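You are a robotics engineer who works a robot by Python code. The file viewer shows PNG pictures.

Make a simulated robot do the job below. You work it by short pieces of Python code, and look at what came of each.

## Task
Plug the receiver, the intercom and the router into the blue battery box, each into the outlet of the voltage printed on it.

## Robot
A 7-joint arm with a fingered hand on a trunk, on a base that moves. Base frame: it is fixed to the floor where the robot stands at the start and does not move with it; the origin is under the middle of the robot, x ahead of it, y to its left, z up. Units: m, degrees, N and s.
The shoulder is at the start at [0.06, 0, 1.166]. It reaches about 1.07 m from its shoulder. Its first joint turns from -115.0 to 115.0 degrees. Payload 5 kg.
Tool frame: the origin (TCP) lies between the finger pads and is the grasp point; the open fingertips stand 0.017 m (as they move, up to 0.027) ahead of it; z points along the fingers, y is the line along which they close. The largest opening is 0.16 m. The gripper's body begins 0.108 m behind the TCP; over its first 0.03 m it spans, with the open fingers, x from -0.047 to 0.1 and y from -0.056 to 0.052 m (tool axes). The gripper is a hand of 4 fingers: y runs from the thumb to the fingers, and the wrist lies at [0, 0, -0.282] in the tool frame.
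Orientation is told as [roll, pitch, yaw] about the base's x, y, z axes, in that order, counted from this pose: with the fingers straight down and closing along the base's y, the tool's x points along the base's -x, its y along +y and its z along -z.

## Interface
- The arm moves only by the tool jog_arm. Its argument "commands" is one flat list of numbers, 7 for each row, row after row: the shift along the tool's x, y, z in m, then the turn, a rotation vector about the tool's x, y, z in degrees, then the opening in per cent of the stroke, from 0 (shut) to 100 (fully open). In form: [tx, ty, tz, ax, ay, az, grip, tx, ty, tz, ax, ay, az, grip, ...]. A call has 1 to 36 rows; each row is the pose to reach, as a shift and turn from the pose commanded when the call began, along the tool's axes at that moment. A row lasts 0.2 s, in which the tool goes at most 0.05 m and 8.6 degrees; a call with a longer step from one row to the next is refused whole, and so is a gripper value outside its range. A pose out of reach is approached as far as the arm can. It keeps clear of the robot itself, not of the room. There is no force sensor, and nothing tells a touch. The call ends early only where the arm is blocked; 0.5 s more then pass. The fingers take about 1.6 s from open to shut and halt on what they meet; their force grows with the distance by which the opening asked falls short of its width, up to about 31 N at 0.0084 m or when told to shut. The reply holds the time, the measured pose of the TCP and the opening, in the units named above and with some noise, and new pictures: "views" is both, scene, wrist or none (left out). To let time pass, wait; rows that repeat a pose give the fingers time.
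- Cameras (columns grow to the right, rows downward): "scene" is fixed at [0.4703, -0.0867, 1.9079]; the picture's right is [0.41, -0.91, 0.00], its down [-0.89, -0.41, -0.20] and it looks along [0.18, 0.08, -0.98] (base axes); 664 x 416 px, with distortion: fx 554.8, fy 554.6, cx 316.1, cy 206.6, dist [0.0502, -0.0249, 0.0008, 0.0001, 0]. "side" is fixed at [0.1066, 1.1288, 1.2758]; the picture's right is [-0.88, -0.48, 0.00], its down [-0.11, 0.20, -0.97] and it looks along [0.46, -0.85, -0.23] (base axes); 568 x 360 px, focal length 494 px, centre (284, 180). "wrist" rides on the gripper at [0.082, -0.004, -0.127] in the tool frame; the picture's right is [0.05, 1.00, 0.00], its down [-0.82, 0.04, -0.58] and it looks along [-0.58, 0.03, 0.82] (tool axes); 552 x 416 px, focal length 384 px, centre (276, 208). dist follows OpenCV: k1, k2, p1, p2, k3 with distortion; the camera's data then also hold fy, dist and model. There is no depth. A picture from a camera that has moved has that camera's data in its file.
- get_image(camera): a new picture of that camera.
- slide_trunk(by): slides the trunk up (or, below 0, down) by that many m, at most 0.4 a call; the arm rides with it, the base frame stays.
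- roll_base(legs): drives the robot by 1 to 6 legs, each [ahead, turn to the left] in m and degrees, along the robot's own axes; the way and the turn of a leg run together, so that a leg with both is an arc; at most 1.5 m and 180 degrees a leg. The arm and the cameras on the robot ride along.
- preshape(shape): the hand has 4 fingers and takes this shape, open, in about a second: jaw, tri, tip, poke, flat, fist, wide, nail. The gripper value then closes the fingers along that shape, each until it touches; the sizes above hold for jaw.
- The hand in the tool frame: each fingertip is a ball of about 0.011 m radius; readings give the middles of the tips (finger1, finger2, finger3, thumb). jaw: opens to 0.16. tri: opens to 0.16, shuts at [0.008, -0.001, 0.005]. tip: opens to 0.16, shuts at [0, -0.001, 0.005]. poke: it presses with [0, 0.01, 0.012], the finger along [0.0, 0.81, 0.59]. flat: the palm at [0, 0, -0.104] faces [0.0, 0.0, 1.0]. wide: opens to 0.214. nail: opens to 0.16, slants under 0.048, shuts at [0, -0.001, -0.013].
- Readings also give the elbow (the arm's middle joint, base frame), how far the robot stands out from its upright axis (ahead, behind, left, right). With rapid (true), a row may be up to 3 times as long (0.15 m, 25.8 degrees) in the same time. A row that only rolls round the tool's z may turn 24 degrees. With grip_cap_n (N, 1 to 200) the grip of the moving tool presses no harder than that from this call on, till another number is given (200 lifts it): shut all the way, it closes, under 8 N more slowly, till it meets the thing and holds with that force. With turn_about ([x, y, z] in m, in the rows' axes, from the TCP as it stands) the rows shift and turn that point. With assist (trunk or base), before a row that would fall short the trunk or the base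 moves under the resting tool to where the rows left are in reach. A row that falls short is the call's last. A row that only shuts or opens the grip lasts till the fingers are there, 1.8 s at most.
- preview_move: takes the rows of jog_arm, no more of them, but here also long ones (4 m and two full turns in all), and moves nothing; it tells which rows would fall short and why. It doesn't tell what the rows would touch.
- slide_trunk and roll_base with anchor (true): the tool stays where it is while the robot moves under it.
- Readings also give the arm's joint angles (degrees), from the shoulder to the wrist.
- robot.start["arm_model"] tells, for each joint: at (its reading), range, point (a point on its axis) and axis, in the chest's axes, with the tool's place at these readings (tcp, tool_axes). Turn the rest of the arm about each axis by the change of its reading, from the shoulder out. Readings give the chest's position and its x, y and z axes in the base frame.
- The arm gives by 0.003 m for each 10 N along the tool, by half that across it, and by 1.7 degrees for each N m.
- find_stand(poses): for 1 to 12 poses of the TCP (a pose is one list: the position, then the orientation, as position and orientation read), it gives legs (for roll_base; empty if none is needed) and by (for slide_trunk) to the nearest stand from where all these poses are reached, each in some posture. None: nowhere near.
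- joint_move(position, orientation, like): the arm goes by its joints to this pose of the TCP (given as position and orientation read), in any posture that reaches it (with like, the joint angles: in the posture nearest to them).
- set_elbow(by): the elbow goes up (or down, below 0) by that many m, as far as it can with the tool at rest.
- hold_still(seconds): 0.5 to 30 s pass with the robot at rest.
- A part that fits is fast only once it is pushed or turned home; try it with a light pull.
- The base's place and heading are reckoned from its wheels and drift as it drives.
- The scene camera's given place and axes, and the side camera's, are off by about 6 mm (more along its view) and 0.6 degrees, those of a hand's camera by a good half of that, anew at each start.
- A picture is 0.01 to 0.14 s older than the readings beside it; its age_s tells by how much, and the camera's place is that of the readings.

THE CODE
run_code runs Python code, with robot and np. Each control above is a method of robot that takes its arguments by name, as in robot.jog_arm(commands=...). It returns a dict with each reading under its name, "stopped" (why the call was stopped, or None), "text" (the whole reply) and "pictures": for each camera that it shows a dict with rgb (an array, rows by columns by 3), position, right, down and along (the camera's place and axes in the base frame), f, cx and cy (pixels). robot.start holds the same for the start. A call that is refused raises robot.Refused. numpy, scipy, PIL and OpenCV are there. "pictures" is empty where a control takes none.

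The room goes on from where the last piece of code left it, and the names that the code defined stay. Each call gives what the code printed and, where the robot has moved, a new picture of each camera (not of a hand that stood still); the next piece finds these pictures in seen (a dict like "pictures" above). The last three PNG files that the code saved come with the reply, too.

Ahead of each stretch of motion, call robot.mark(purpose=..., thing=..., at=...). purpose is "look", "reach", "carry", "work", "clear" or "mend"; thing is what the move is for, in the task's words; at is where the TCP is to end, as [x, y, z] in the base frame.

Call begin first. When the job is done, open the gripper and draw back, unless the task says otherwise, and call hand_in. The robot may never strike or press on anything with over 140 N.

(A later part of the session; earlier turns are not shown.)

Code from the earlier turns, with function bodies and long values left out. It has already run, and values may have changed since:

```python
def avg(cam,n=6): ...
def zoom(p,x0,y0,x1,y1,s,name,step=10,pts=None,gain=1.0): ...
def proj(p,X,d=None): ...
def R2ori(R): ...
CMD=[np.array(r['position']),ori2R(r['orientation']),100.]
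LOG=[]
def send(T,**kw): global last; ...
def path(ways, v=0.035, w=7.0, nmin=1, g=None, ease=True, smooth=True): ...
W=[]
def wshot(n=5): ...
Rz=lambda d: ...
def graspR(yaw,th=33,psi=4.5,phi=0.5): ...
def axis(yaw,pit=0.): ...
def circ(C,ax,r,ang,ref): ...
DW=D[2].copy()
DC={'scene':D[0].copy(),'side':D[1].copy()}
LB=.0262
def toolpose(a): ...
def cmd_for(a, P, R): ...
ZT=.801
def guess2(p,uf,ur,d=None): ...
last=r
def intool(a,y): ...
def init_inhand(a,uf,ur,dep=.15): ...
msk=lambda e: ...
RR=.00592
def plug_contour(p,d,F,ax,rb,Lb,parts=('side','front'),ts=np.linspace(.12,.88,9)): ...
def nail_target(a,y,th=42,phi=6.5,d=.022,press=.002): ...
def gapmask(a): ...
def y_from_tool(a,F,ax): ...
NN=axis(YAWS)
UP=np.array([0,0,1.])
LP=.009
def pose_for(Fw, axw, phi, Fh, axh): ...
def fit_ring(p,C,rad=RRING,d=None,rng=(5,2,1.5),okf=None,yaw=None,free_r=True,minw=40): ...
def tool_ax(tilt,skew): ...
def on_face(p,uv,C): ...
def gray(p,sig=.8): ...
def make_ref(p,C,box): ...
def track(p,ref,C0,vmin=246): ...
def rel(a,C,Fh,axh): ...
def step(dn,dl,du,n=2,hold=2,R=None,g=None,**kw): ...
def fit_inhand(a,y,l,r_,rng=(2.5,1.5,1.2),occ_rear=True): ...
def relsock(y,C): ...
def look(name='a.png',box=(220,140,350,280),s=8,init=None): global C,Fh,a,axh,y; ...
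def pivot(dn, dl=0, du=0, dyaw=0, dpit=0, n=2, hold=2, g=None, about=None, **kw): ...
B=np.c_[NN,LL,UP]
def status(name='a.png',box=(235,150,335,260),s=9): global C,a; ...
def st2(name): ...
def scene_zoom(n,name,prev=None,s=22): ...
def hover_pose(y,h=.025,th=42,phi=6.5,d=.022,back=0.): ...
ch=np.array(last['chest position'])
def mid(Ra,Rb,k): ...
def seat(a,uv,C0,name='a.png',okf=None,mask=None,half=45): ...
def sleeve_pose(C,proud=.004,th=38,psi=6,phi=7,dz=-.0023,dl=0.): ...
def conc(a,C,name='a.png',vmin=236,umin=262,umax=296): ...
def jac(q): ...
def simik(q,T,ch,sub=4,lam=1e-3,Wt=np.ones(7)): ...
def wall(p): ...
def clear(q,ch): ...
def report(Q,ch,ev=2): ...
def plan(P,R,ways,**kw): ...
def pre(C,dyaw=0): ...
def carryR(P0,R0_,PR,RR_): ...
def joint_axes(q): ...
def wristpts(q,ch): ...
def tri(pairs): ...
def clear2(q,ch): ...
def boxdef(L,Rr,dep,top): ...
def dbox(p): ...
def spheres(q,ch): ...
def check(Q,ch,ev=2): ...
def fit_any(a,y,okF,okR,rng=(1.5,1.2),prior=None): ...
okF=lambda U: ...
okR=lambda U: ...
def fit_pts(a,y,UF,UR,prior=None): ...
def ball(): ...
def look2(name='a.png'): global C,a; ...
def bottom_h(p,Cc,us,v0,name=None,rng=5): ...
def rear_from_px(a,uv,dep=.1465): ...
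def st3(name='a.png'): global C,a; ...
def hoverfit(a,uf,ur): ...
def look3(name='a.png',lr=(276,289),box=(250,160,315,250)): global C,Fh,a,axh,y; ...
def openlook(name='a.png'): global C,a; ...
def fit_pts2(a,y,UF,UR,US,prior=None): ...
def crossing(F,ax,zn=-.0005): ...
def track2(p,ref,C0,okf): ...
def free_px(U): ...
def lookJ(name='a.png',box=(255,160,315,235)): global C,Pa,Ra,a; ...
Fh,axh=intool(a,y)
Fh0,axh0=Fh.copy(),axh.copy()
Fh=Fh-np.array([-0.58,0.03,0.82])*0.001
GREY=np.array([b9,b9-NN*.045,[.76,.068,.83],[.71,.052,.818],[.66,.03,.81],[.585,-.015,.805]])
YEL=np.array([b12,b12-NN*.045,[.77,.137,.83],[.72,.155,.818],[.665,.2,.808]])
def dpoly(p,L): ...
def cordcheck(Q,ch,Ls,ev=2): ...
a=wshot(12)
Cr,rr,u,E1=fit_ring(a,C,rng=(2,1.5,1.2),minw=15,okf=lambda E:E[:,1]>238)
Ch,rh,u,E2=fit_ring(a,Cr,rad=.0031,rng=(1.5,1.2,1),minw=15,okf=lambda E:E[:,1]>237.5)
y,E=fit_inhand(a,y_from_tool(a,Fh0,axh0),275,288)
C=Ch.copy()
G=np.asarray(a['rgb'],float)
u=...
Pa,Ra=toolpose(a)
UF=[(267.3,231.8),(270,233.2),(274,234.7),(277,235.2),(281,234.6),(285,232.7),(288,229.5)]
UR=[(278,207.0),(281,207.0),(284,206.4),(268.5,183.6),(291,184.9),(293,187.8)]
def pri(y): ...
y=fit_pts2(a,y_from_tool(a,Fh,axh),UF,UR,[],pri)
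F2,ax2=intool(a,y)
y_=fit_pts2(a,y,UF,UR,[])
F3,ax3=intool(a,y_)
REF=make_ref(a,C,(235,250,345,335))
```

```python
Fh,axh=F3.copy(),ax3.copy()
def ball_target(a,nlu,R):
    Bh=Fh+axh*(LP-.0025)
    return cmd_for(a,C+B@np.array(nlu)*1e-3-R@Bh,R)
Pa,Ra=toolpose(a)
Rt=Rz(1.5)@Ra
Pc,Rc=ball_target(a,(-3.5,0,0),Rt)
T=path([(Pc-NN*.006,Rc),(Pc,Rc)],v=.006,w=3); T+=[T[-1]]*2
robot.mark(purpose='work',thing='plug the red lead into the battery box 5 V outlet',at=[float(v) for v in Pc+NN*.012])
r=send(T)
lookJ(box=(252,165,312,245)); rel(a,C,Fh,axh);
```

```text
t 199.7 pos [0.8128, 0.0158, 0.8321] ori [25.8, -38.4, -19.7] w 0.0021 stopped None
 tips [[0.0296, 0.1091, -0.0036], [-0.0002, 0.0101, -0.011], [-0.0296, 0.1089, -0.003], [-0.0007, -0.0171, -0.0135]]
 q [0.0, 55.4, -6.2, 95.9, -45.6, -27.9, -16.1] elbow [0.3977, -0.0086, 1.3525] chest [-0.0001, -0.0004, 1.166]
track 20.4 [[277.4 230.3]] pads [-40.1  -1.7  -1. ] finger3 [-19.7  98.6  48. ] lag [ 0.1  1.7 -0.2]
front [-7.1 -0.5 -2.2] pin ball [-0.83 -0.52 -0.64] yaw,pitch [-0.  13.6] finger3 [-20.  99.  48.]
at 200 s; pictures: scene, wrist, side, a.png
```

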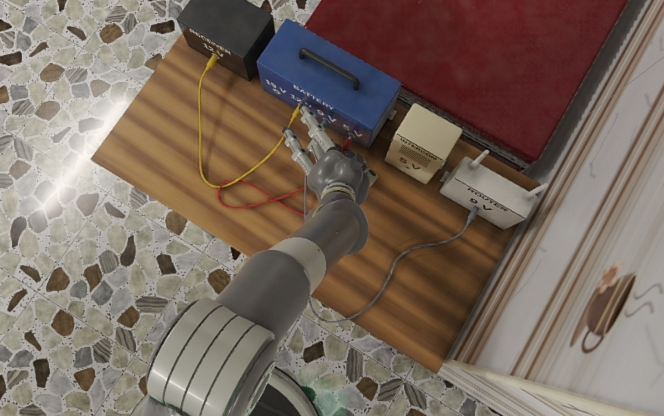

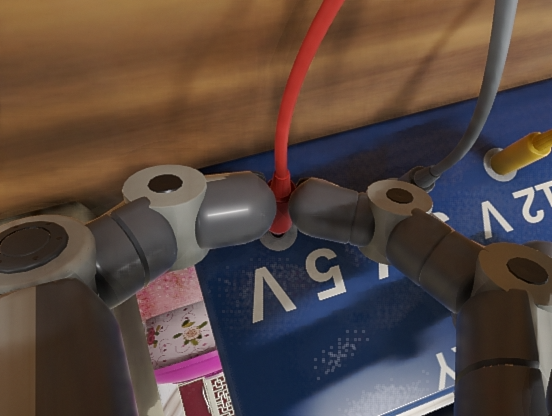

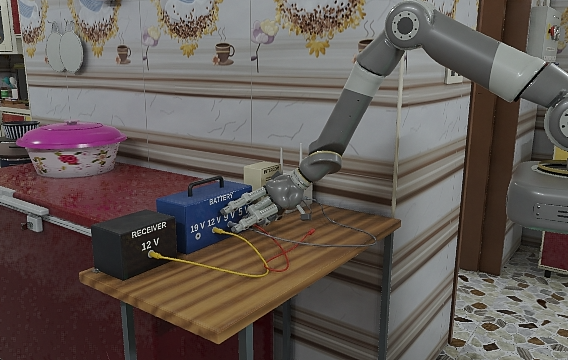

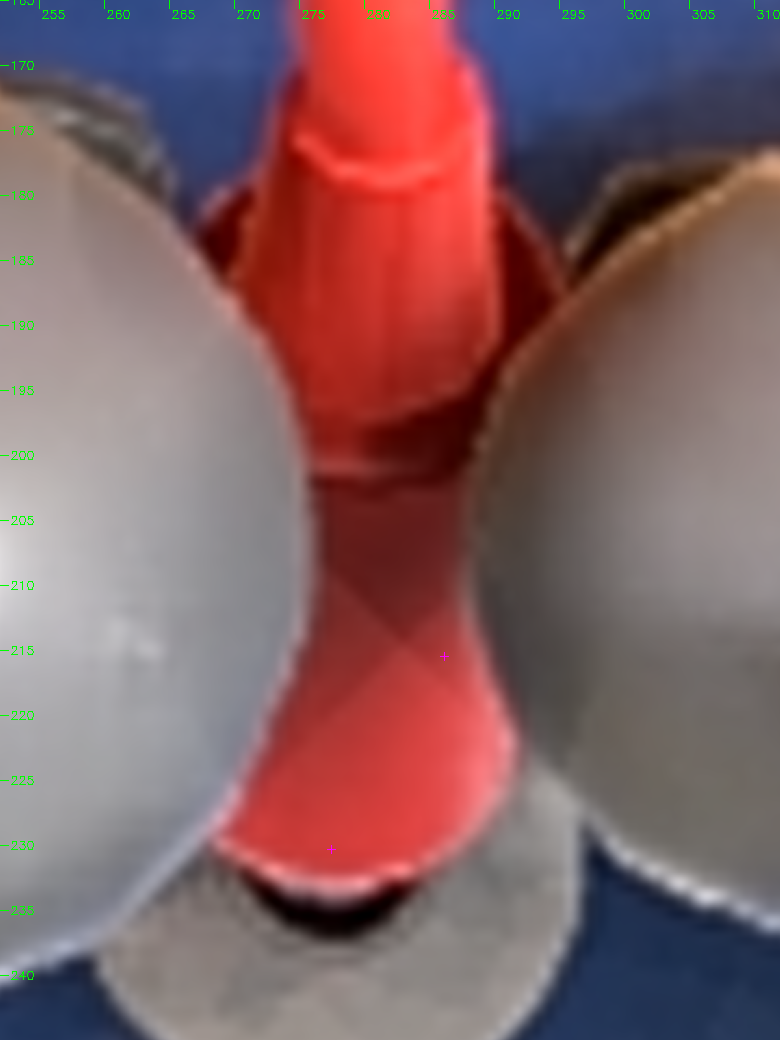

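```python
a=wshot(12); Pa,Ra=toolpose(a)
print('C track - Ch',(C-Ch)@B*1e3)
okr=lambda E:free_px(E)&(E[:,1]>227)
for C0 in (Ch,C):
    Cr,rr,u,E1=fit_ring(a,C0,rng=(2.5,1.5,1.2),minw=15,okf=okr); print('ring',(Cr-Ch)@B*1e3,rr,u,len(E1))
zoom(a,255,168,305,255,12,'a.png',gain=2.0,step=2,pts=E1)
G=np.asarray(a['rgb'],float)
for u in (278,281,284): print(u,[int(G[v,u,0]) for v in range(196,208)],[int(G[v,u,1]) for v in range(196,208)])
for u in (270,274,277,281,285,288): print(u,[int(G[v,u,0]) for v in range(226,240)],[int(G[v,u,1]) for v in range(226,240)])
```

```text
C track - Ch [-1.2651  0.523  -0.3567]
ring [ 0.      0.5726 -0.4132] 0.00912879080428947 [277.1802 230.661 ] 18
ring [-1.2651  0.357  -0.2324] 0.009073795978354381 [277.1732 230.6277] 18
278 [85, 77, 73, 72, 78, 80, 54, 54, 54, 53, 52, 52] [19, 16, 15, 15, 24, 31, 10, 13, 15, 15, 15, 16]
281 [79, 75, 54, 48, 50, 60, 49, 46, 54, 53, 51, 50] [18, 20, 6, 5, 9, 21, 11, 8, 15, 15, 14, 14]
284 [73, 45, 38, 37, 39, 43, 40, 52, 53, 51, 51, 52] [22, 2, 1, 3, 6, 11, 6, 16, 16, 14, 15, 16]
270 [103, 104, 99, 96, 107, 85, 56, 59, 59, 58, 68, 69, 70, 70] [79, 68, 48, 37, 53, 47, 36, 50, 53, 52, 62, 63, 65, 65]
274 [100, 101, 103, 105, 106, 105, 117, 95, 32, 5, 26, 59, 57, 69] [29, 29, 30, 30, 31, 35, 62, 63, 18, 0, 21, 55, 52, 65]
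277 [102, 105, 106, 108, 109, 107, 105, 116, 68, 17, 6, 22, 64, 63] [30, 31, 31, 32, 32, 31, 40, 72, 47, 9, 1, 17, 59, 59]
281 [108, 111, 113, 113, 114, 112, 114, 91, 30, 4, 23, 56, 60, 75] [31, 33, 33, 33, 32, 35, 49, 46, 7, 0, 17, 52, 57, 71]
285 [117, 118, 118, 116, 113, 114, 81, 64, 58, 62, 71, 74, 73, 73] [37, 37, 37, 37, 42, 59, 48, 49, 52, 59, 68, 71, 70, 71]
288 [125, 124, 120, 109, 83, 68, 63, 64, 66, 67, 66, 71, 71, 72] [55, 57, 62, 66, 58, 56, 59, 63, 65, 65, 64, 68, 68, 69]
at 200 s; pictures: a.png
```

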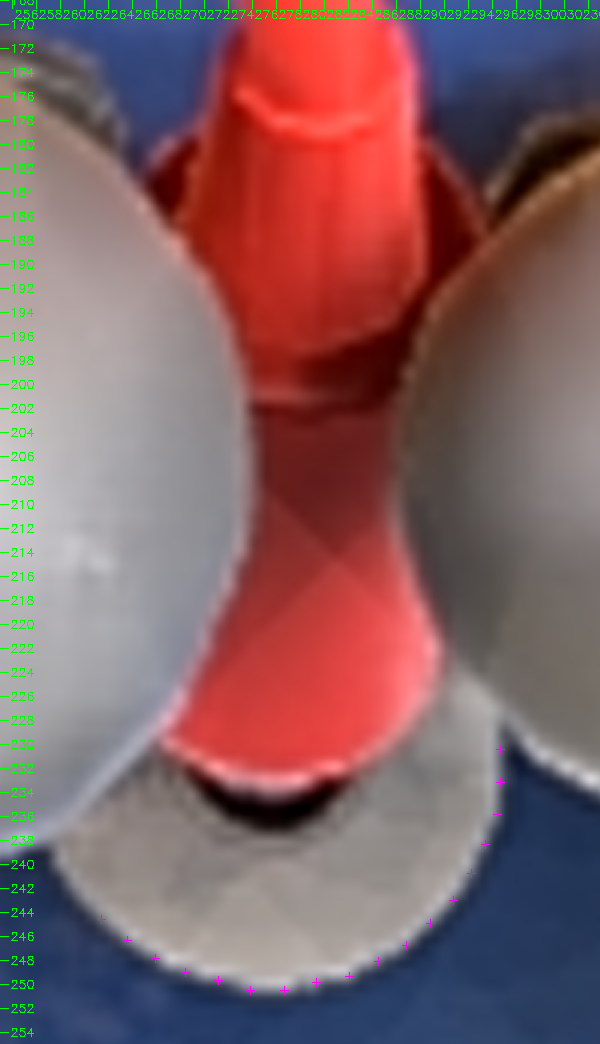

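```python
Cq=Ch+B@np.array([0,.57,-.41])*1e-3
UF=[(270,231.0),(274,233.1),(277,233.7),(281,233.1),(285,231.3),(288,229.0),(291.3,223.5)]
UR=[(278,203.3),(281,203.4),(284,202.6),(268,181.5),(270.5,179.5),(291,180.3),(293.3,183.3),(295,186.8)]
y_=fit_pts2(a,y_from_tool(a,Fh,axh),UF,UR,[]); F3,ax3=intool(a,y_); crossing(F3,ax3); relsock(y_,Cq)
def pri(y):
    F=Ra.T@(y[:3]-Pa); ax=Ra.T@axis(*y[3:]); d=22.6e-3
    v=F-Fh; n=np.array([axh[2],0,-axh[0]])
    return [((F-ax*.021-(Fh-axh*.0226))@n)/.0003]
y2=fit_pts2(a,y_,UF,UR,[],pri); F4,ax4=intool(a,y2); crossing(F4,ax4); relsock(y2,Cq)
print(proj(a,np.array([Cq,y_[:3]+axis(*y_[3:])*.0067,y2[:3]+axis(*y2[3:])*.0067]),DW))
print(last['position'],a['position'],Pa)
for k in (-3,-2): print(W[k]['tcp'],toolpose(W[k])[0])
```

```text
[-0.4  0.7  1.  -0.  -1.  -0.8  0.9  0.6  0.4 -1.1 -0.3 -0.4  1.1 -0.2 -0.5]
front in tool [-0.0232 -0.0017  0.0093] tilt 25.5 skew -0.7
contact d 22.8 mm, x_c -2.5, y -2.0; rear in tool [ 0.5 -2.  -1.9]
plug front [-9.6 -0.1 -2.5] pin ball [-3.3 -0.1 -0.8] rear [-34.9  -0.   -9.3] yaw,pitch -0.2 15.1
[-0.5  0.5  0.9 -0.1 -1.  -0.8  0.8  0.2  0.  -1.5 -0.8 -1.   0.8 -0.5 -0.7  0.8]
front in tool [-0.0226 -0.0017  0.0086] tilt 25.8 skew -0.7
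contact d 20.9 mm, x_c -3.7, y -2.0; rear in tool [ 1.  -2.1 -2.8]
plug front [-10.5  -0.3  -2.3] pin ball [-4.2 -0.3 -0.7] rear [-35.8  -0.2  -9. ] yaw,pitch -0.1 14.9
[[277.1772 230.6691]
 [277.2136 227.9255]
 [277.183  227.8279]]
[0.8128, 0.0158, 0.8321] [0.6645 0.004  0.8686] [0.8116 0.0147 0.8304]
[0.7933 0.0157 0.8286] [0.7915 0.0156 0.8284]
[0.8128 0.0158 0.8321] [0.8116 0.0147 0.8304]
at 200 s; pictures: none, as the robot has not moved
```

```python
Fh,axh=(F3+F4)/2,ax3.copy(); C=Cq.copy()
REF0=REF; REF=make_ref(a,C,(225,245,345,330))
r=step(4.3,0.2,0.7,n=3,hold=2)
lookJ(box=(252,165,312,245)); rel(a,C,Fh,axh);
G=np.asarray(a['rgb'],float)
for u in (278,281,284): print(u,[int(G[v,u,0]) for v in range(196,208)],[int(G[v,u,1]) for v in range(196,208)])
for u in (270,274,277,281,285,288): print(u,[int(G[v,u,0]) for v in range(226,240)],[int(G[v,u,1]) for v in range(226,240)])
```

```text
t 200.9 pos [0.8174, 0.0153, 0.8322] ori [25.8, -38.4, -19.7] w 0.002 stopped None
 tips [[0.0296, 0.1091, -0.0036], [-0.0002, 0.0101, -0.011], [-0.0306, 0.1091, -0.0031], [-0.0007, -0.0171, -0.0135]]
 q [0.2, 55.7, -5.9, 95.0, -46.7, -27.2, -15.4] elbow [0.4044, -0.0058, 1.3526] chest [0.0, -0.0004, 1.166]
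track 8.1 [[275.4 227.7]] pads [-36.9  -0.5  -0.1] finger3 [-15.5  99.9  49.4] lag [-0.7  1.7 -2.5]
front [-5.6  1.  -1.6] pin ball [0.72 0.92 0.1 ] yaw,pitch [-0.3 15. ] finger3 [-15. 100.  49.]
278 [90, 89, 86, 82, 77, 72, 67, 63, 60, 56, 54, 53] [22, 22, 21, 20, 19, 17, 16, 16, 16, 15, 15, 15]
281 [75, 76, 75, 72, 70, 66, 63, 59, 56, 53, 53, 52] [16, 19, 20, 19, 18, 17, 16, 15, 15, 14, 14, 14]
284 [60, 62, 61, 61, 57, 53, 52, 52, 52, 52, 55, 57] [15, 17, 17, 18, 16, 15, 15, 15, 16, 15, 17, 17]
270 [112, 112, 85, 35, 11, 17, 43, 72, 63, 69, 72, 70, 72, 73] [85, 80, 60, 22, 4, 11, 36, 65, 57, 64, 67, 65, 68, 69]
274 [87, 83, 82, 95, 65, 53, 18, 6, 26, 66, 58, 66, 75, 76] [25, 23, 30, 62, 52, 49, 12, 0, 18, 61, 54, 63, 72, 73]
277 [90, 89, 85, 91, 69, 56, 19, 5, 23, 63, 59, 72, 71, 72] [27, 27, 29, 51, 51, 51, 14, 0, 16, 58, 55, 68, 68, 69]
281 [99, 97, 95, 77, 26, 13, 35, 60, 62, 68, 70, 67, 67, 77] [30, 31, 40, 42, 9, 4, 29, 55, 57, 65, 67, 65, 65, 74]
285 [105, 104, 75, 63, 60, 60, 58, 59, 59, 61, 70, 72, 71, 72] [47, 63, 53, 55, 57, 58, 57, 58, 58, 59, 68, 70, 69, 69]
288 [74, 64, 59, 60, 60, 58, 57, 62, 63, 63, 64, 68, 69, 72] [57, 56, 57, 59, 60, 57, 56, 61, 61, 62, 62, 66, 66, 69]
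at 201 s; pictures: scene, wrist, side, a.png
```

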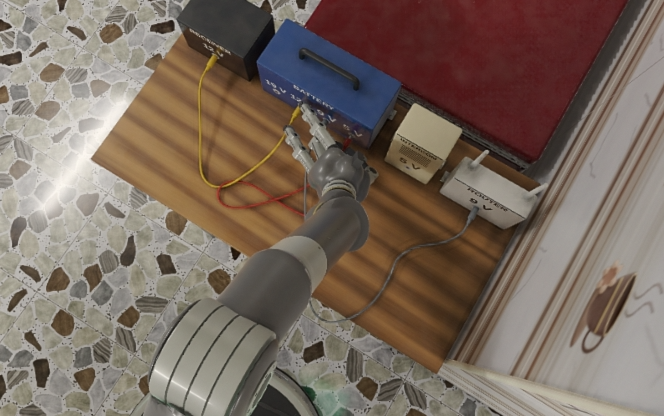

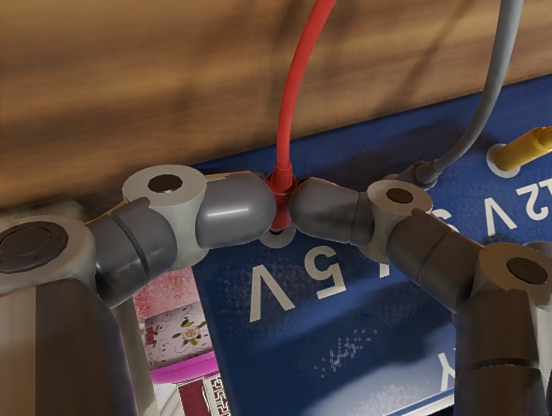

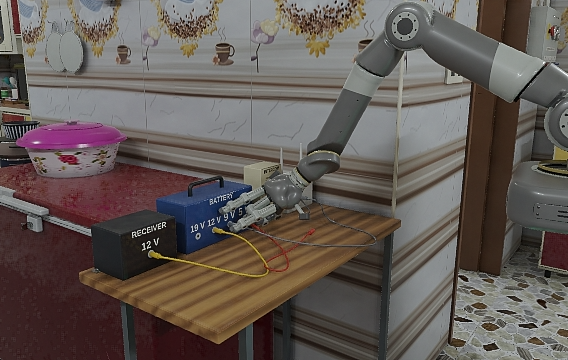

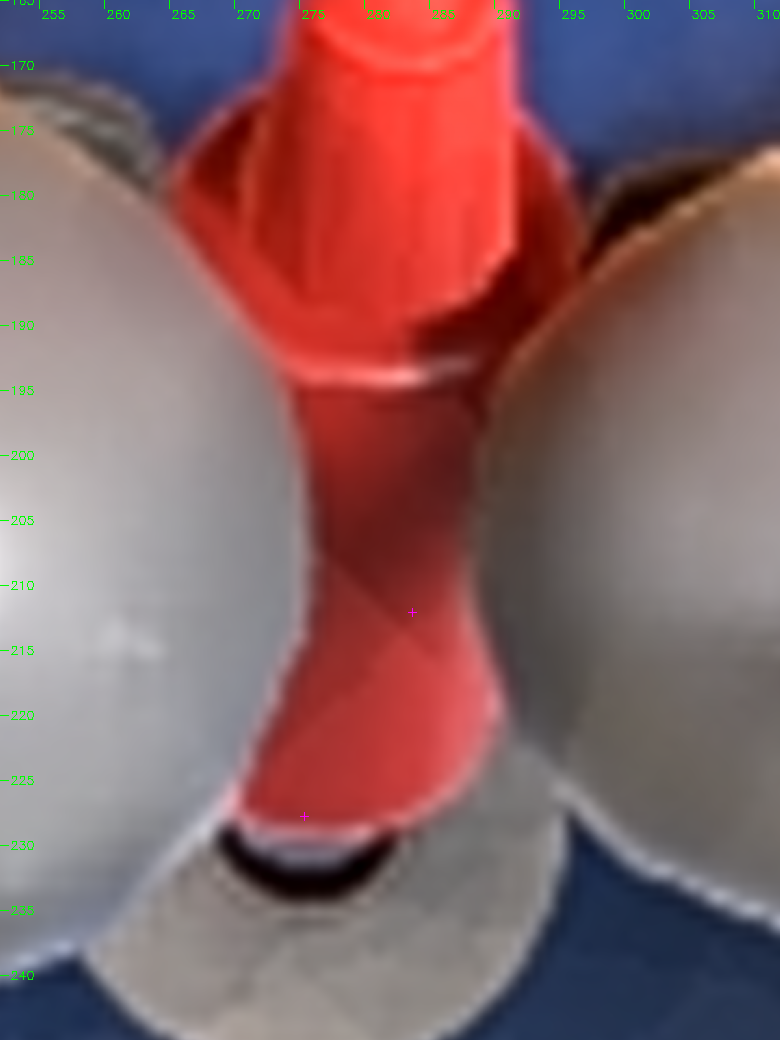

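```python
a=wshot(12); Pa,Ra=toolpose(a)
okr=lambda E:free_px(E)&(E[:,1]>226)
Cr,rr,u,E1=fit_ring(a,C,rng=(2.5,1.5,1.2),minw=12,okf=okr); print('ring',(Cr-Ch)@B*1e3,rr,u,len(E1))
zoom(a,255,162,305,250,12,'a.png',gain=2.0,step=4,pts=E1)
s2,_=avg('side',8); zoom(s2,215,170,395,290,6,'b.png',gain=1.5,step=20)
s,_=avg('scene',8); zoom(s,195,100,395,260,5,'c.png',gain=1.4,step=20)
G=np.asarray(a['rgb'],float)
for u in (275,278,281,284): print(u,[int(G[v,u,0]) for v in range(189,200)],[int(G[v,u,1]) for v in range(189,200)])
```

```text
ring [ 0.569  -0.399   1.6272] 0.0092544478381083 [275.2208 227.4189] 16
275 [109, 110, 110, 115, 122, 109, 83, 78, 76, 81, 82] [26, 25, 25, 33, 46, 40, 22, 24, 29, 39, 46]
278 [109, 108, 108, 109, 121, 121, 91, 89, 88, 85, 81] [27, 26, 25, 27, 42, 48, 22, 22, 21, 21, 20]
281 [111, 109, 106, 104, 114, 135, 94, 75, 75, 74, 72] [25, 25, 24, 24, 39, 67, 32, 17, 19, 19, 18]
284 [112, 84, 74, 71, 90, 114, 67, 60, 61, 60, 60] [33, 16, 13, 15, 38, 66, 23, 15, 17, 17, 18]
at 201 s; pictures: a.png, b.png, c.png
```

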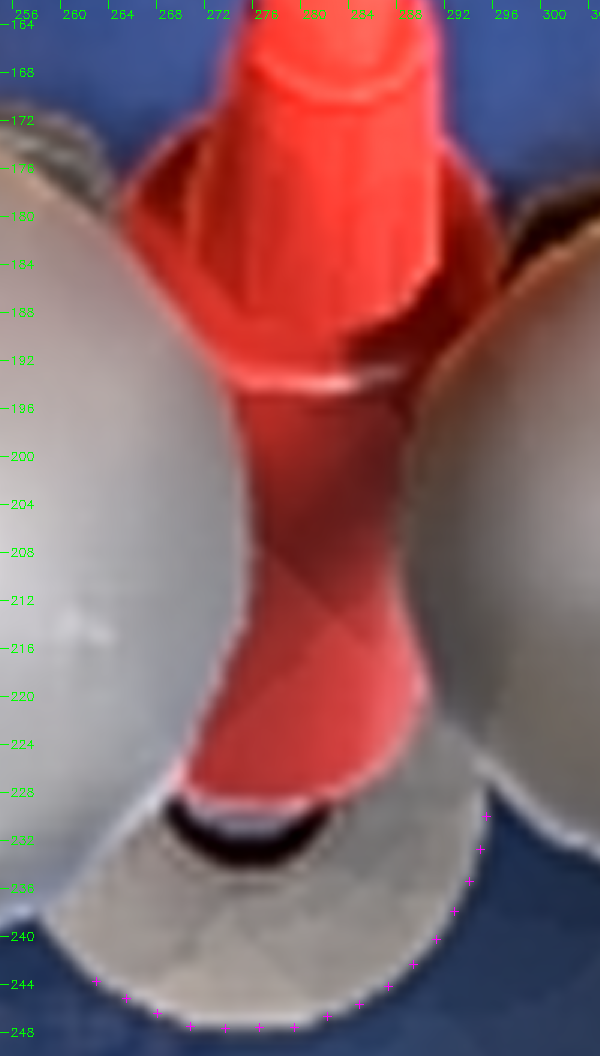

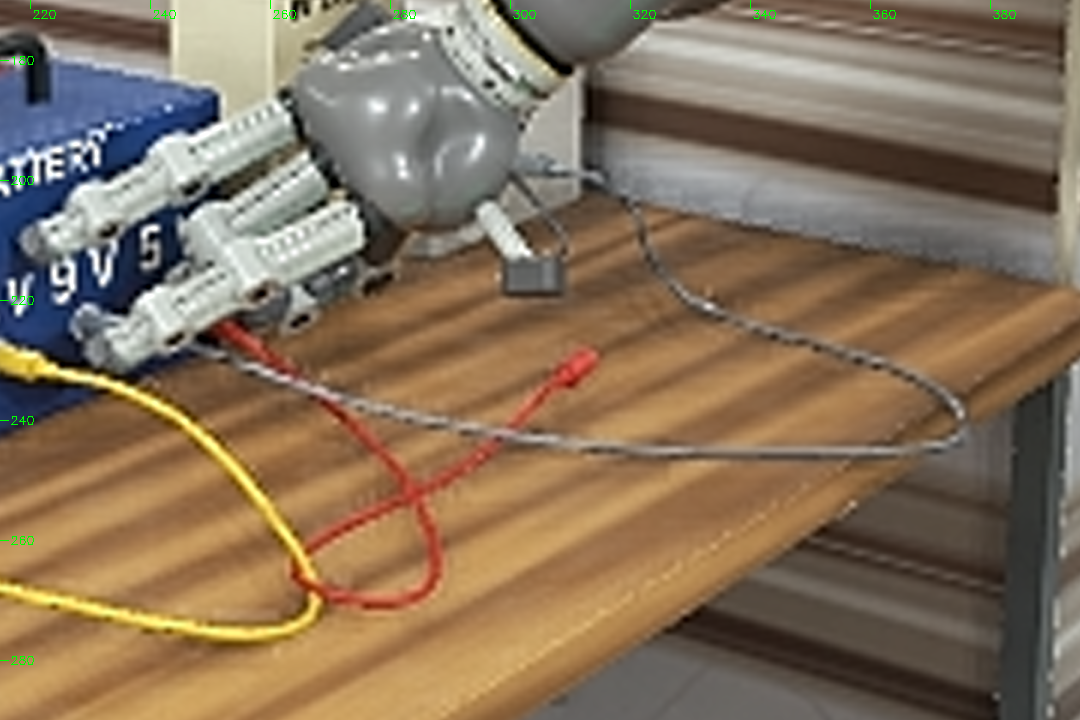

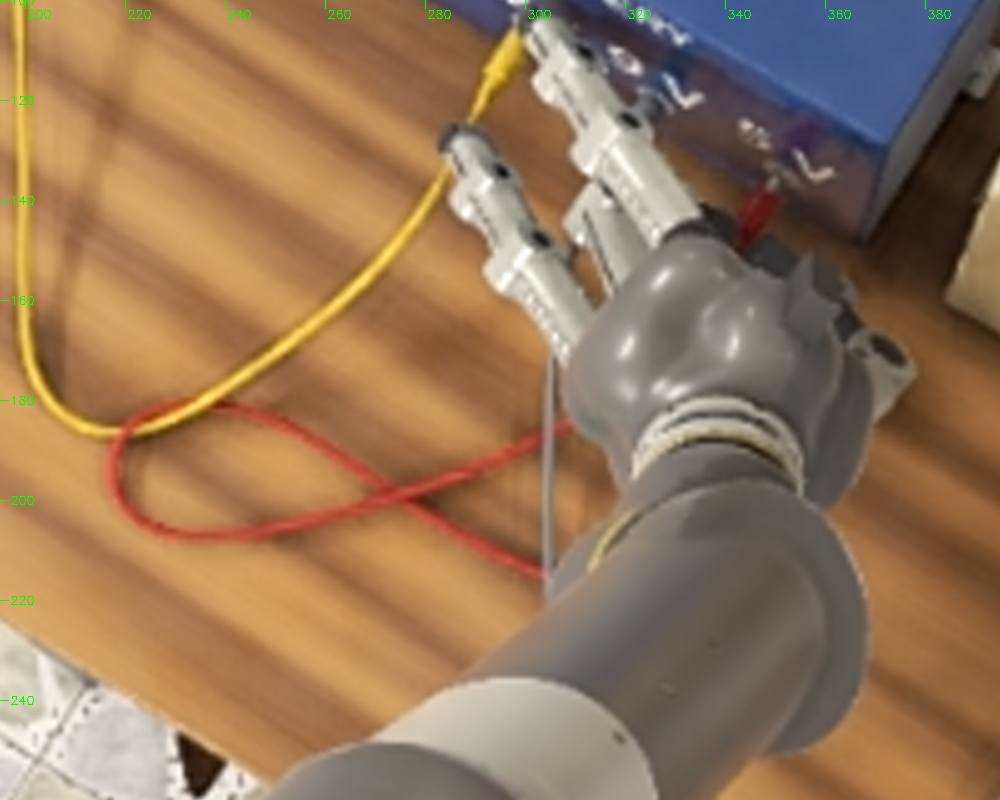

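```python
UF=[(270.5,228.3),(274,229.4),(277,229.5),(281,228.9),(285,227.2),(288,224.3),(290.3,220)]
UR=[(275,194.6),(278,195.3),(281,195.4),(284,195.0),(265.2,179),(267.5,175.4),(270.5,172.6),(292.5,174.2),(295,177.5),(296.6,182)]
y_=fit_pts2(a,y_from_tool(a,Fh,axh),UF,UR,[]); F3,ax3=intool(a,y_); crossing(F3,ax3); relsock(y_,Cr)
print(proj(a,np.array([Cr,y_[:3]+axis(*y_[3:])*.0067,y_[:3],y_[:3]-axis(*y_[3:])*LB]),DW))
AN=np.radians(np.arange(0,360,15.)); ax=axis(*y_[3:])
zoom(a,255,162,305,250,12,'a.png',gain=2.0,step=4,pts=np.vstack([proj(a,circ(y_[:3],ax,RR,AN,UP),DW),proj(a,circ(y_[:3]-ax*LB,ax,RR,AN,UP),DW),proj(a,circ(y_[:3]+ax*.0067,ax,.0025,AN,UP),DW)]))
s,_=avg('scene',20); zoom(s,330,120,370,160,20,'c.png',gain=2,step=5,pts=proj(s,np.array([Cr,y_[:3],y_[:3]-ax*LB])-[.001,.003,0],DC['scene']))
```

```text
[ 0.5  0.5 -0.2 -0.5 -0.3 -0.5  0.7  0.8  0.4 -0.3 -1.1  0.7 -0.7 -0.6  0.4 -0.   0.3]
front in tool [-0.0203 -0.0023  0.0082] tilt 22.9 skew 0.9
contact d 22.2 mm, x_c 0.2, y -2.0; rear in tool [ 3.9 -1.9 -2. ]
plug front [-8.   0.6 -2.7] pin ball [-1.8  0.3 -0.8] rear [-33.1   1.8 -10.3] yaw,pitch -2.8 16.9
[[275.2208 227.4189]
 [275.6961 225.0139]
 [276.6007 217.4802]
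 [280.826  182.293 ]]
at 201 s; pictures: a.png, c.png
```

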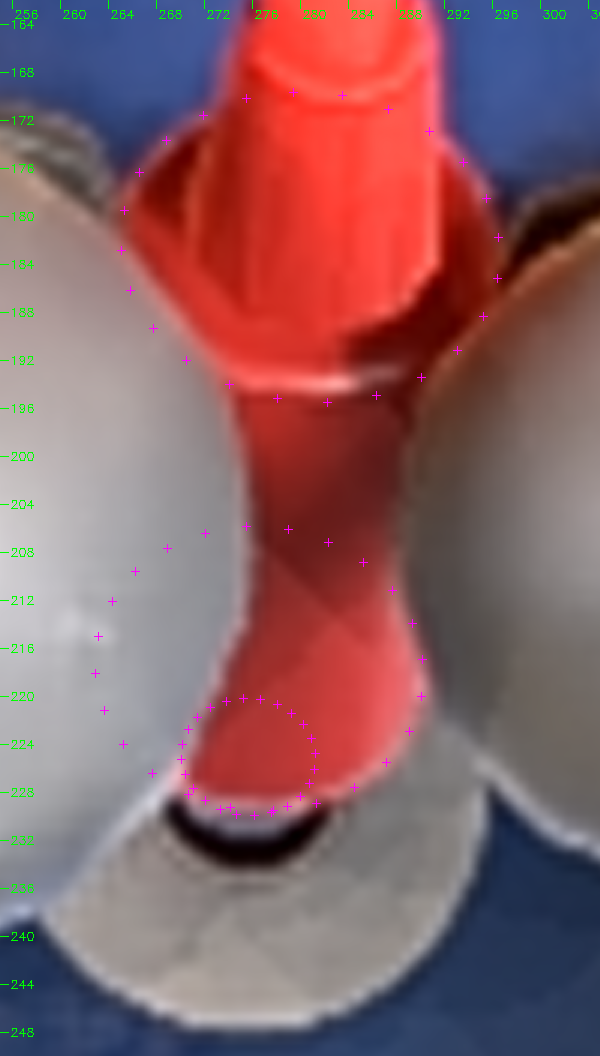

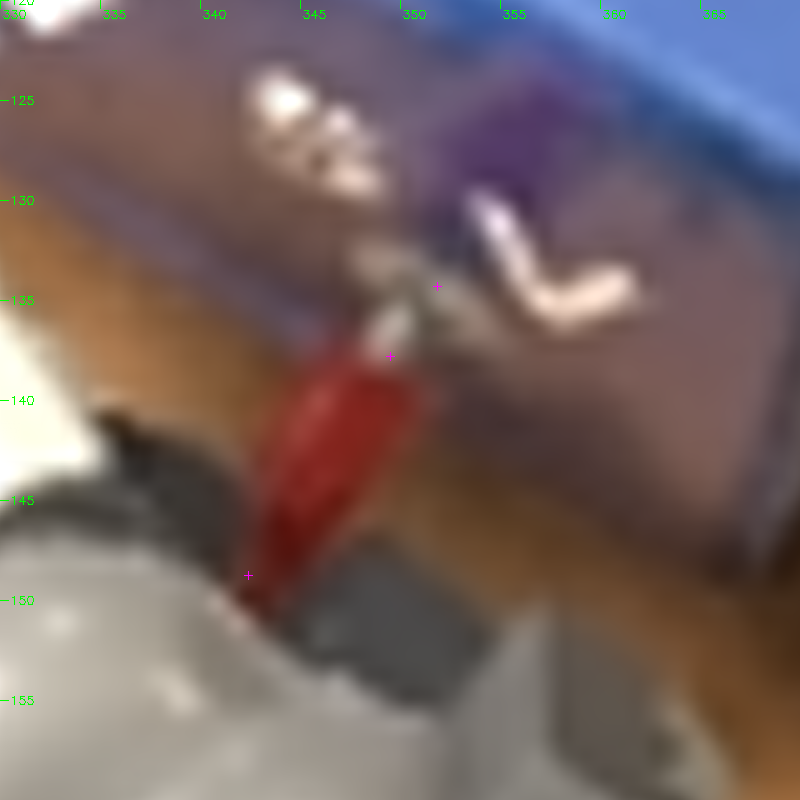

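```python
import linecache
ks=sorted([k for k in linecache.cache if k.startswith('code')],key=lambda k:int(k[4:]))
print(len(ks),ks[:3],ks[-3:])
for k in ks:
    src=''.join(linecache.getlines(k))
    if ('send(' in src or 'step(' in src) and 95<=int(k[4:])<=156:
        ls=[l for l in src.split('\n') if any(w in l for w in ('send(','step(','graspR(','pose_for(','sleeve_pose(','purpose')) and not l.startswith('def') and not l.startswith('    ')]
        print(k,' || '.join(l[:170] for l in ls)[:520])
```

```text
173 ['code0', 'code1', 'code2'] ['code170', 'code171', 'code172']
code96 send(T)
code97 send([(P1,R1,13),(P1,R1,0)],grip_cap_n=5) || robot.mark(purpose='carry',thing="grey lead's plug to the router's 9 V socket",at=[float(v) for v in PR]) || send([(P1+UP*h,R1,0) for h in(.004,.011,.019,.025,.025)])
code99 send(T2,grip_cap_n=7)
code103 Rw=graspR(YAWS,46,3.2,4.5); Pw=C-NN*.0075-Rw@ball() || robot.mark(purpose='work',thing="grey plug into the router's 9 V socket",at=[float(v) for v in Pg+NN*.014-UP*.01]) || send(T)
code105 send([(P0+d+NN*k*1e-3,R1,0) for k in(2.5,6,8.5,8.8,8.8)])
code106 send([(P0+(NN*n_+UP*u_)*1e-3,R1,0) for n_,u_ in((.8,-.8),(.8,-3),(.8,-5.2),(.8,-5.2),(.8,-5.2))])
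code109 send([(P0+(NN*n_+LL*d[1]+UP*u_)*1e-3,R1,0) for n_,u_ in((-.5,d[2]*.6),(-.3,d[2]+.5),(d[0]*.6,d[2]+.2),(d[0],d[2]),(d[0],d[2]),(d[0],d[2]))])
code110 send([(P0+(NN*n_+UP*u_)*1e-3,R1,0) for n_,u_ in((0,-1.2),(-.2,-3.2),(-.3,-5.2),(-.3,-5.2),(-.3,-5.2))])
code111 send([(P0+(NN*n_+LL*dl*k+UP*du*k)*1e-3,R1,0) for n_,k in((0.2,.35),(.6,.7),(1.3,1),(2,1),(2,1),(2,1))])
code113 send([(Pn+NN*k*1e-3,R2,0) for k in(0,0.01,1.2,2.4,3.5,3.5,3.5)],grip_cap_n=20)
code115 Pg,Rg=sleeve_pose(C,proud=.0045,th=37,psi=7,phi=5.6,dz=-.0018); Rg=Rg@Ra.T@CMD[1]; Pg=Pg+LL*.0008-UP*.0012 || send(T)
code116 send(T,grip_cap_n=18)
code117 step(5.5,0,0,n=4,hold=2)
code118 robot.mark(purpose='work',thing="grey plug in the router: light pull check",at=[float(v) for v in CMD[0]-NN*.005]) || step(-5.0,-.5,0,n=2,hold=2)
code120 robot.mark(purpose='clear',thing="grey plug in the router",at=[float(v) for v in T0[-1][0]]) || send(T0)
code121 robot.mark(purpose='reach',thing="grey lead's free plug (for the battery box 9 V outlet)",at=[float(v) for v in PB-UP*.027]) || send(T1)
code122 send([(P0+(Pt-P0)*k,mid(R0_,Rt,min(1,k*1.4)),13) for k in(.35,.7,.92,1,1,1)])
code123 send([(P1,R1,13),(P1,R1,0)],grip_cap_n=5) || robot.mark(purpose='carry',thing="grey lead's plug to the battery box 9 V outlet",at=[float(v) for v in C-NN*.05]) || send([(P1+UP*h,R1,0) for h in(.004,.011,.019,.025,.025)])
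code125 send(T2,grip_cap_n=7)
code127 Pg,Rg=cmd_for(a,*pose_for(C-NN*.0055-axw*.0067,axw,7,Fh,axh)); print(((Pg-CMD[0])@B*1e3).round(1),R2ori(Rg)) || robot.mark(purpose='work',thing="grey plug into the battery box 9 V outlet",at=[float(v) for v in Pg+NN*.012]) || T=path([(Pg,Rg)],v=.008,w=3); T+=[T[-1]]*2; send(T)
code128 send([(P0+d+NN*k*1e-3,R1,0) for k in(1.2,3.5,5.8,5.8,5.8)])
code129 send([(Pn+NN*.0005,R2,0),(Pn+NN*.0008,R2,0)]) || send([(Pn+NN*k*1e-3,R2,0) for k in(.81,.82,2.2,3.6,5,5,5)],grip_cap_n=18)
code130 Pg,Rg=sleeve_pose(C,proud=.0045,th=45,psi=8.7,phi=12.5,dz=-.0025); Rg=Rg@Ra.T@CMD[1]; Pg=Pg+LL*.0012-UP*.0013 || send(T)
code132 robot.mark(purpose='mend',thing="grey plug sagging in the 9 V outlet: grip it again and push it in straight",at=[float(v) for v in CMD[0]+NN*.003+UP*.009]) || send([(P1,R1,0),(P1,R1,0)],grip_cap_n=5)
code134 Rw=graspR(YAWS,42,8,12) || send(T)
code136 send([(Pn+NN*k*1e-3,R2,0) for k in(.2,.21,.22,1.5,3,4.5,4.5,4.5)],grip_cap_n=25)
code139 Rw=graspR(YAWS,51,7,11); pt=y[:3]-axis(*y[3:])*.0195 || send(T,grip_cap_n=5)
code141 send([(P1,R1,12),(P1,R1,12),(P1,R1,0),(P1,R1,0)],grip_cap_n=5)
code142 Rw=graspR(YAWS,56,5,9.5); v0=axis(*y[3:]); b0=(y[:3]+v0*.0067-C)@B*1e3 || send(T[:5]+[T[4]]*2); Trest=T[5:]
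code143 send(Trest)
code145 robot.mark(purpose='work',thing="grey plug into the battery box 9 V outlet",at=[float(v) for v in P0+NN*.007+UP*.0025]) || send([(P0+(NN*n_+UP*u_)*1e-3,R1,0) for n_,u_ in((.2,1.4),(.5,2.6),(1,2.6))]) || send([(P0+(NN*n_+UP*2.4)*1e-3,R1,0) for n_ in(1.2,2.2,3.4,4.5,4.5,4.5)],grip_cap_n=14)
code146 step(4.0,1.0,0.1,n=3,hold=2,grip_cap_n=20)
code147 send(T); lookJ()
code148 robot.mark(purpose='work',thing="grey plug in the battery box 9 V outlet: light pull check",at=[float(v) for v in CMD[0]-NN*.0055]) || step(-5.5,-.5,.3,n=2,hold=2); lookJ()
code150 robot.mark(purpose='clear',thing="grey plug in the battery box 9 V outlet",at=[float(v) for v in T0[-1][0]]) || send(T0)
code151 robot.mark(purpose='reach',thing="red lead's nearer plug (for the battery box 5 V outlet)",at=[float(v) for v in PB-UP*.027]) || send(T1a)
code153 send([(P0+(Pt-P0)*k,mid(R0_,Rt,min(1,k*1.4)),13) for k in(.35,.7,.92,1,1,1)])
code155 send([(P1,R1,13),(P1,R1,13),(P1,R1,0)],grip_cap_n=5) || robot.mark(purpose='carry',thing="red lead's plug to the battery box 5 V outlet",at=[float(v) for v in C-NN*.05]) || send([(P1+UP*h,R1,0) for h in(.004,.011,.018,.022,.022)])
at 201 s; pictures: none, as the robot has not moved
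```

```python
C=Cr.copy(); REF=make_ref(a,C,(222,242,345,330))
y=y_.copy(); y[4]+=.5; Fh,axh=intool(a,y)
Fh=Fh-np.array([-0.58,0.03,0.82])*0.0005
Bh=Fh+axh*.0067
Pw,Rw=pose_for(C-NN*.0095,NN,19,Fh,axh)
print(R2ori(Rw),'finger3',((Pw+Rw@a['tips'][2]-C)@B*1e3).round(1),'finger1',((Pw+Rw@a['tips'][0]-C)@B*1e3).round(1))
b0=(Pa+Ra@Bh-C)@B*1e3; print(b0)
T=[]
for k,b in ((0.05,b0+[-.8,0,.2]),(.2,(-3.2,.1,-.3)),(.45,(-3.3,0,0)),(.7,(-3.3,0,0)),(.9,(-3.2,0,0)),(1,(-3,0,0)),(1,(-3,0,0)),(1,(-3,0,0))):
    R=mid(Ra,Rw,k); T.append((*cmd_for(a,C+B@np.array(b)*1e-3-R@Bh,R),0))
print([((t[0]-CMD[0])@B*1e3).round(1) for t in T])
Q=simik(last['joint angles'],T,ch,sub=2); check(Q,ch,1); cordcheck(Q,ch,[GREY,YEL],3)
Pg,Rg=sleeve_pose(C,proud=.004,th=42,psi=8,phi=18,dz=-.0023)
T2=plan(T[-1][0]+NN*.005,T[-1][1],[(Pg,Rg),(Pg+NN*.006,Rg)],v=.005,w=5); Q2=simik(Q[-1],T2,ch,sub=2); check(Q2,ch,2); cordcheck(Q2,ch,[GREY,YEL],3)
```

```text
front in tool [-0.0203 -0.0023  0.0082] tilt 22.4 skew 0.7
[ 20.4629 -21.3793 -14.5671] finger3 [ -5.2 100.8  49.6] finger1 [-61.  107.5  28.1]
[-2.1115  0.1819 -0.5526]
[array([-0.9, -0.1,  0.6]), array([-1.6, -0.4,  1.9]), array([-2.1, -0.8,  4.3]), array([-2.4, -1.1,  6.4]), array([-2.4, -1.4,  8.1]), array([-2.2, -1.5,  8.9]), array([-2.2, -1.5,  8.9]), array([-2.2, -1.5,  8.9])]
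0 [  1.  55.  -5.  95. -51. -26. -13.] box 0.006 f3c bat wall 0.235 wr2 table 0.019 thumb2
1 [  4.  55.  -1.  93. -63. -21.  -5.] box 0.004 f3c bat wall 0.239 elb table 0.021 thumb2
2 [  7.  55.   2.  90. -90. -18.  19.] box 0.002 f3c bat wall 0.227 elb table 0.025 thumb2
3 [   1.   55.   -5.   86. -104.  -25.   41.] box -0.001 f3c bat wall 0.250 elb table 0.029 thumb2
4 [  -2.   56.  -10.   83. -109.  -32.   53.] box -0.004 f3c bat wall 0.254 wr table 0.031 thumb2
5 [  -3.   57.  -12.   81. -111.  -35.   58.] box -0.005 f3c bat wall 0.254 wr table 0.033 thumb2
6 [  -3.   57.  -12.   81. -111.  -35.   58.] box -0.005 f3c bat wall 0.254 wr table 0.033 thumb2
7 [  -3.   57.  -12.   81. -111.  -35.   58.] box -0.005 f3c bat wall 0.254 wr table 0.033 thumb2
0 ['0.039 cam', '0.003 f1c']
3 ['0.043 f1c', '0.013 f1c']
6 ['0.044 f1c', '0.017 f1c']
7 ['0.044 f1c', '0.017 f1c']
0 [  -2.   57.  -10.   82. -109.  -31.   52.] box -0.006 f3c bat wall 0.254 wr table 0.031 thumb2
2 [ 11.  55.   9.  91. -89. -14.   9.] box 0.005 f3c bat wall 0.206 elb table 0.024 thumb2
4 [  5.  55.   0.  96. -41. -26. -30.] box 0.014 f3c bat wall 0.224 wr2 table 0.020 thumb2
6 [  5.  56.   0.  95. -40. -27. -30.] box 0.009 f3c bat wall 0.224 wr2 table 0.019 thumb2
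0 ['0.042 f1c', '0.014 f1c']
3 ['0.040 f1c', '0.004 f1c']
6 ['0.033 cam', '-0.000 f1c']
at 201 s; pictures: none, as the robot has not moved
```

```python
for r_ in LOG[-9:-3]: print(r_['t'],r_['position'],r_['orientation'],r_['fingertips'][0],r_['fingertips'][2],r_['grip_width'])
Ec=np.array([-.004,-.002,-.0005])
print('contact now',Pa+Ra@Ec)
for yw,th,ph in ((-10,34,7),(-15,36,7),(-20,34,7)):
    Rs=graspR(yw,th,0,ph); pt=np.array([.774,-.010,ZT+.0062+.005]); Ps=pt-Rs@Ec
    P1=CMD[0]-NN*.008-UP*.001
    T=path([(P1,CMD[1]),(Ps+np.array([.002,.004,.009]),mid(CMD[1],Rs,.85)),(Ps,Rs)],v=.008,w=3.5); T+=[T[-1]]*2
    Rg=graspR(yw,42,0,6.5); Pg=pt-axis(yw)*.006-UP*.006-Rg@Ec
    T2=plan(Ps,Rs,[(Pg,Rg)],w=3)
    Q=simik(last['joint angles'],T+T2,ch,sub=2); print(yw,len(T)); check(Q,ch,2); cordcheck(Q,ch,[GREY,YEL],3)
```

```text
184.7 [0.8304, 0.0719, 0.8394] [17.3, -56.1, -16.3] [0.0298, 0.0944, 0.0044] [-0.0296, 0.0955, 0.0038] 0.001
187.0 [0.8202, 0.0733, 0.8624] [17.3, -56.0, -16.2] [0.0304, 0.1247, -0.0152] [-0.0297, 0.1255, -0.0152] 0.0196
190.2 [0.6262, -0.0633, 0.8316] [7.8, -30.9, -77.9] [0.0304, 0.1247, -0.0152] [-0.0297, 0.1255, -0.0152] 0.0201
191.4 [0.6287, -0.0609, 0.8052] [7.0, -31.0, -78.9] [0.0304, 0.1247, -0.0152] [-0.0297, 0.1255, -0.0152] 0.0201
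193.3 [0.6283, -0.0618, 0.8038] [7.1, -30.9, -79.0] [0.0303, 0.1187, -0.0091] [-0.0302, 0.1138, -0.007] 0.0035
194.5 [0.6286, -0.0626, 0.826] [6.9, -31.0, -79.0] [0.0301, 0.108, -0.0017] [-0.0296, 0.1065, -0.002] 0.003
contact now [0.8192 0.0113 0.8356]
-10 11
0 [  0.  55.  -6.  96. -46. -28. -16.] box 0.009 f3c bat wall 0.234 wr2 table 0.018 thumb2
2 [ -3.  54.  -8.  98. -44. -25. -18.] box 0.020 f3c bat wall 0.244 wr2 table 0.018 thumb2
4 [ -6.  53. -10. 100. -44. -20. -19.] box 0.029 f3c bat wall 0.255 wr2 table 0.019 thumb2
6 [ -8.  52. -12. 100. -44. -15. -20.] box 0.032 f3c bat wall 0.267 wr2 table 0.011 f1c
8 [ -9.  53. -13.  99. -45. -12. -20.] box 0.032 f3c bat wall 0.275 wr2 table -0.003 f1c
10 [ -9.  53. -13.  99. -45. -12. -20.] box 0.032 f3c bat wall 0.275 wr2 table -0.003 f1c
12 [-18.  56. -23. 102. -31. -22. -22.] box 0.036 f3c bat wall 0.277 wr2 table -0.008 f1c
14 [-24.  59. -29. 105. -19. -29. -24.] box 0.040 f3c bat wall 0.278 thumb table -0.014 f1c
0 ['0.035 cam', '0.003 f1c']
3 ['0.036 f3c', '0.001 f1c']
6 ['0.015 f3c', '0.001 f1']
9 ['0.007 f3c', '0.005 f1']
12 ['0.007 f3c', '0.008 f1']
14 ['0.007 cam', '0.011 f1']
-15 11
0 [  0.  55.  -6.  96. -46. -28. -16.] box 0.009 f3c bat wall 0.234 wr2 table 0.018 thumb2
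2 [ -4.  54.  -9.  99. -41. -25. -19.] box 0.018 f3c bat wall 0.247 wr2 table 0.018 thumb2
4 [ -9.  53. -13. 101. -36. -21. -21.] box 0.024 f3c bat wall 0.261 wr2 table 0.019 thumb2
6 [-14.  53. -17. 101. -33. -17. -23.] box 0.025 f3c bat wall 0.277 wr2 table 0.010 f1c
8 [-16.  55. -20. 101. -31. -14. -23.] box 0.023 f3c bat wall 0.281 thumb table -0.004 f1c
10 [-16.  55. -20. 101. -31. -14. -23.] box 0.023 f3c bat wall 0.281 thumb table -0.004 f1c
12 [-22.  57. -26. 103. -23. -20. -23.] box 0.027 f3c bat wall 0.282 thumb table -0.009 f1c
14 [-27.  60. -31. 104. -15. -25. -24.] box 0.031 f3c bat wall 0.282 thumb table -0.014 f1c
0 ['0.035 cam', '0.003 f1c']
3 ['0.035 cam', '-0.001 f1c']
6 ['0.014 f3c', '-0.004 f1']
9 ['0.004 f3c', '0.003 f1']
12 ['0.005 f3c', '0.006 f1']
14 ['0.005 f3c', '0.010 f1']
-20 11
0 [  0.  55.  -6.  96. -46. -28. -16.] box 0.009 f3c bat wall 0.234 wr2 table 0.018 thumb2
2 [ -4.  54.  -9.  99. -41. -24. -18.] box 0.016 f3c bat wall 0.249 wr2 table 0.018 thumb2
4 [ -9.  53. -13. 100. -37. -18. -20.] box 0.019 f3c bat wall 0.268 wr2 table 0.019 thumb2
6 [-14.  53. -16. 100. -34. -11. -20.] box 0.017 f3c bat wall 0.286 thumb table 0.011 f1c
8 [-16.  55. -18.  99. -33.  -8. -20.] box 0.013 f3c bat wall 0.284 thumb table -0.003 f1c
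10 [-16.  55. -18.  99. -33.  -8. -20.] box 0.013 f3c bat wall 0.284 thumb table -0.003 f1c
12 [-25.  58. -28. 101. -24. -15. -18.] box 0.017 f3c bat wall 0.286 thumb table -0.008 f1c
14 [-32.  62. -35. 104. -14. -22. -17.] box 0.022 f3c bat wall 0.287 thumb table -0.014 f1c
0 ['0.035 cam', '0.003 f1c']
3 ['0.036 f3c', '-0.001 f1c']
6 ['0.012 f3c', '-0.005 f1']
9 ['0.001 f3c', '0.004 f1']
12 ['0.001 f3c', '0.007 f1']
14 ['0.003 f3c', '0.011 f1']
at 201 s; pictures: none, as the robot has not moved
```

```python
Rs=graspR(-10,33,0,7); pt=np.array([.778,-.012,ZT+.0062+.0045]); Ps=pt-Rs@Ec
Ps,Rs=cmd_for(a,Ps,Rs)
P1=CMD[0]-NN*.006
T=path([(P1,CMD[1]),(Ps+np.array([.008,.002,.014]),mid(CMD[1],Rs,.75)),(Ps,Rs)],v=.009,w=3.5); T+=[T[-1]]*2
Q=simik(last['joint angles'],T,ch,sub=2); cordcheck(Q,ch,[GREY,YEL],2); print(Ps,len(T))
robot.mark(purpose='mend',thing="red plug slid back in the nails: lay it down to grip it afresh",at=[float(v) for v in Ps])
send(T)
a=wshot(8); Pa,Ra=toolpose(a); print('contact',Pa+Ra@Ec)
zoom(a,235,135,335,255,8,'a.png',gain=1.5,step=10)
```

```text
0 ['0.035 cam', '0.003 f1c']
2 ['0.036 f1c', '0.003 f1c']
4 ['0.020 f3c', '0.004 f1']
6 ['0.007 f3c', '0.003 f1']
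8 ['0.007 f3c', '0.006 f1']
9 ['0.007 f3c', '0.006 f1']
[ 0.7749 -0.0075  0.8068] 10
t 203.4 pos [0.7747, -0.0064, 0.8097] ori [8.6, -32.7, -14.7] w 0.002 stopped None
 tips [[0.0294, 0.1072, -0.0026], [-0.0002, 0.0101, -0.011], [-0.0304, 0.1024, 0.0001], [-0.0007, -0.0171, -0.0135]]
 q [-6.2, 53.4, -9.3, 97.7, -51.8, -9.2, -16.9] elbow [0.393, 0.0278, 1.3663] chest [-0.0002, -0.0004, 1.166]
contact [ 0.7771 -0.0101  0.8122]
at 204 s; pictures: scene, wrist, side, a.png
```

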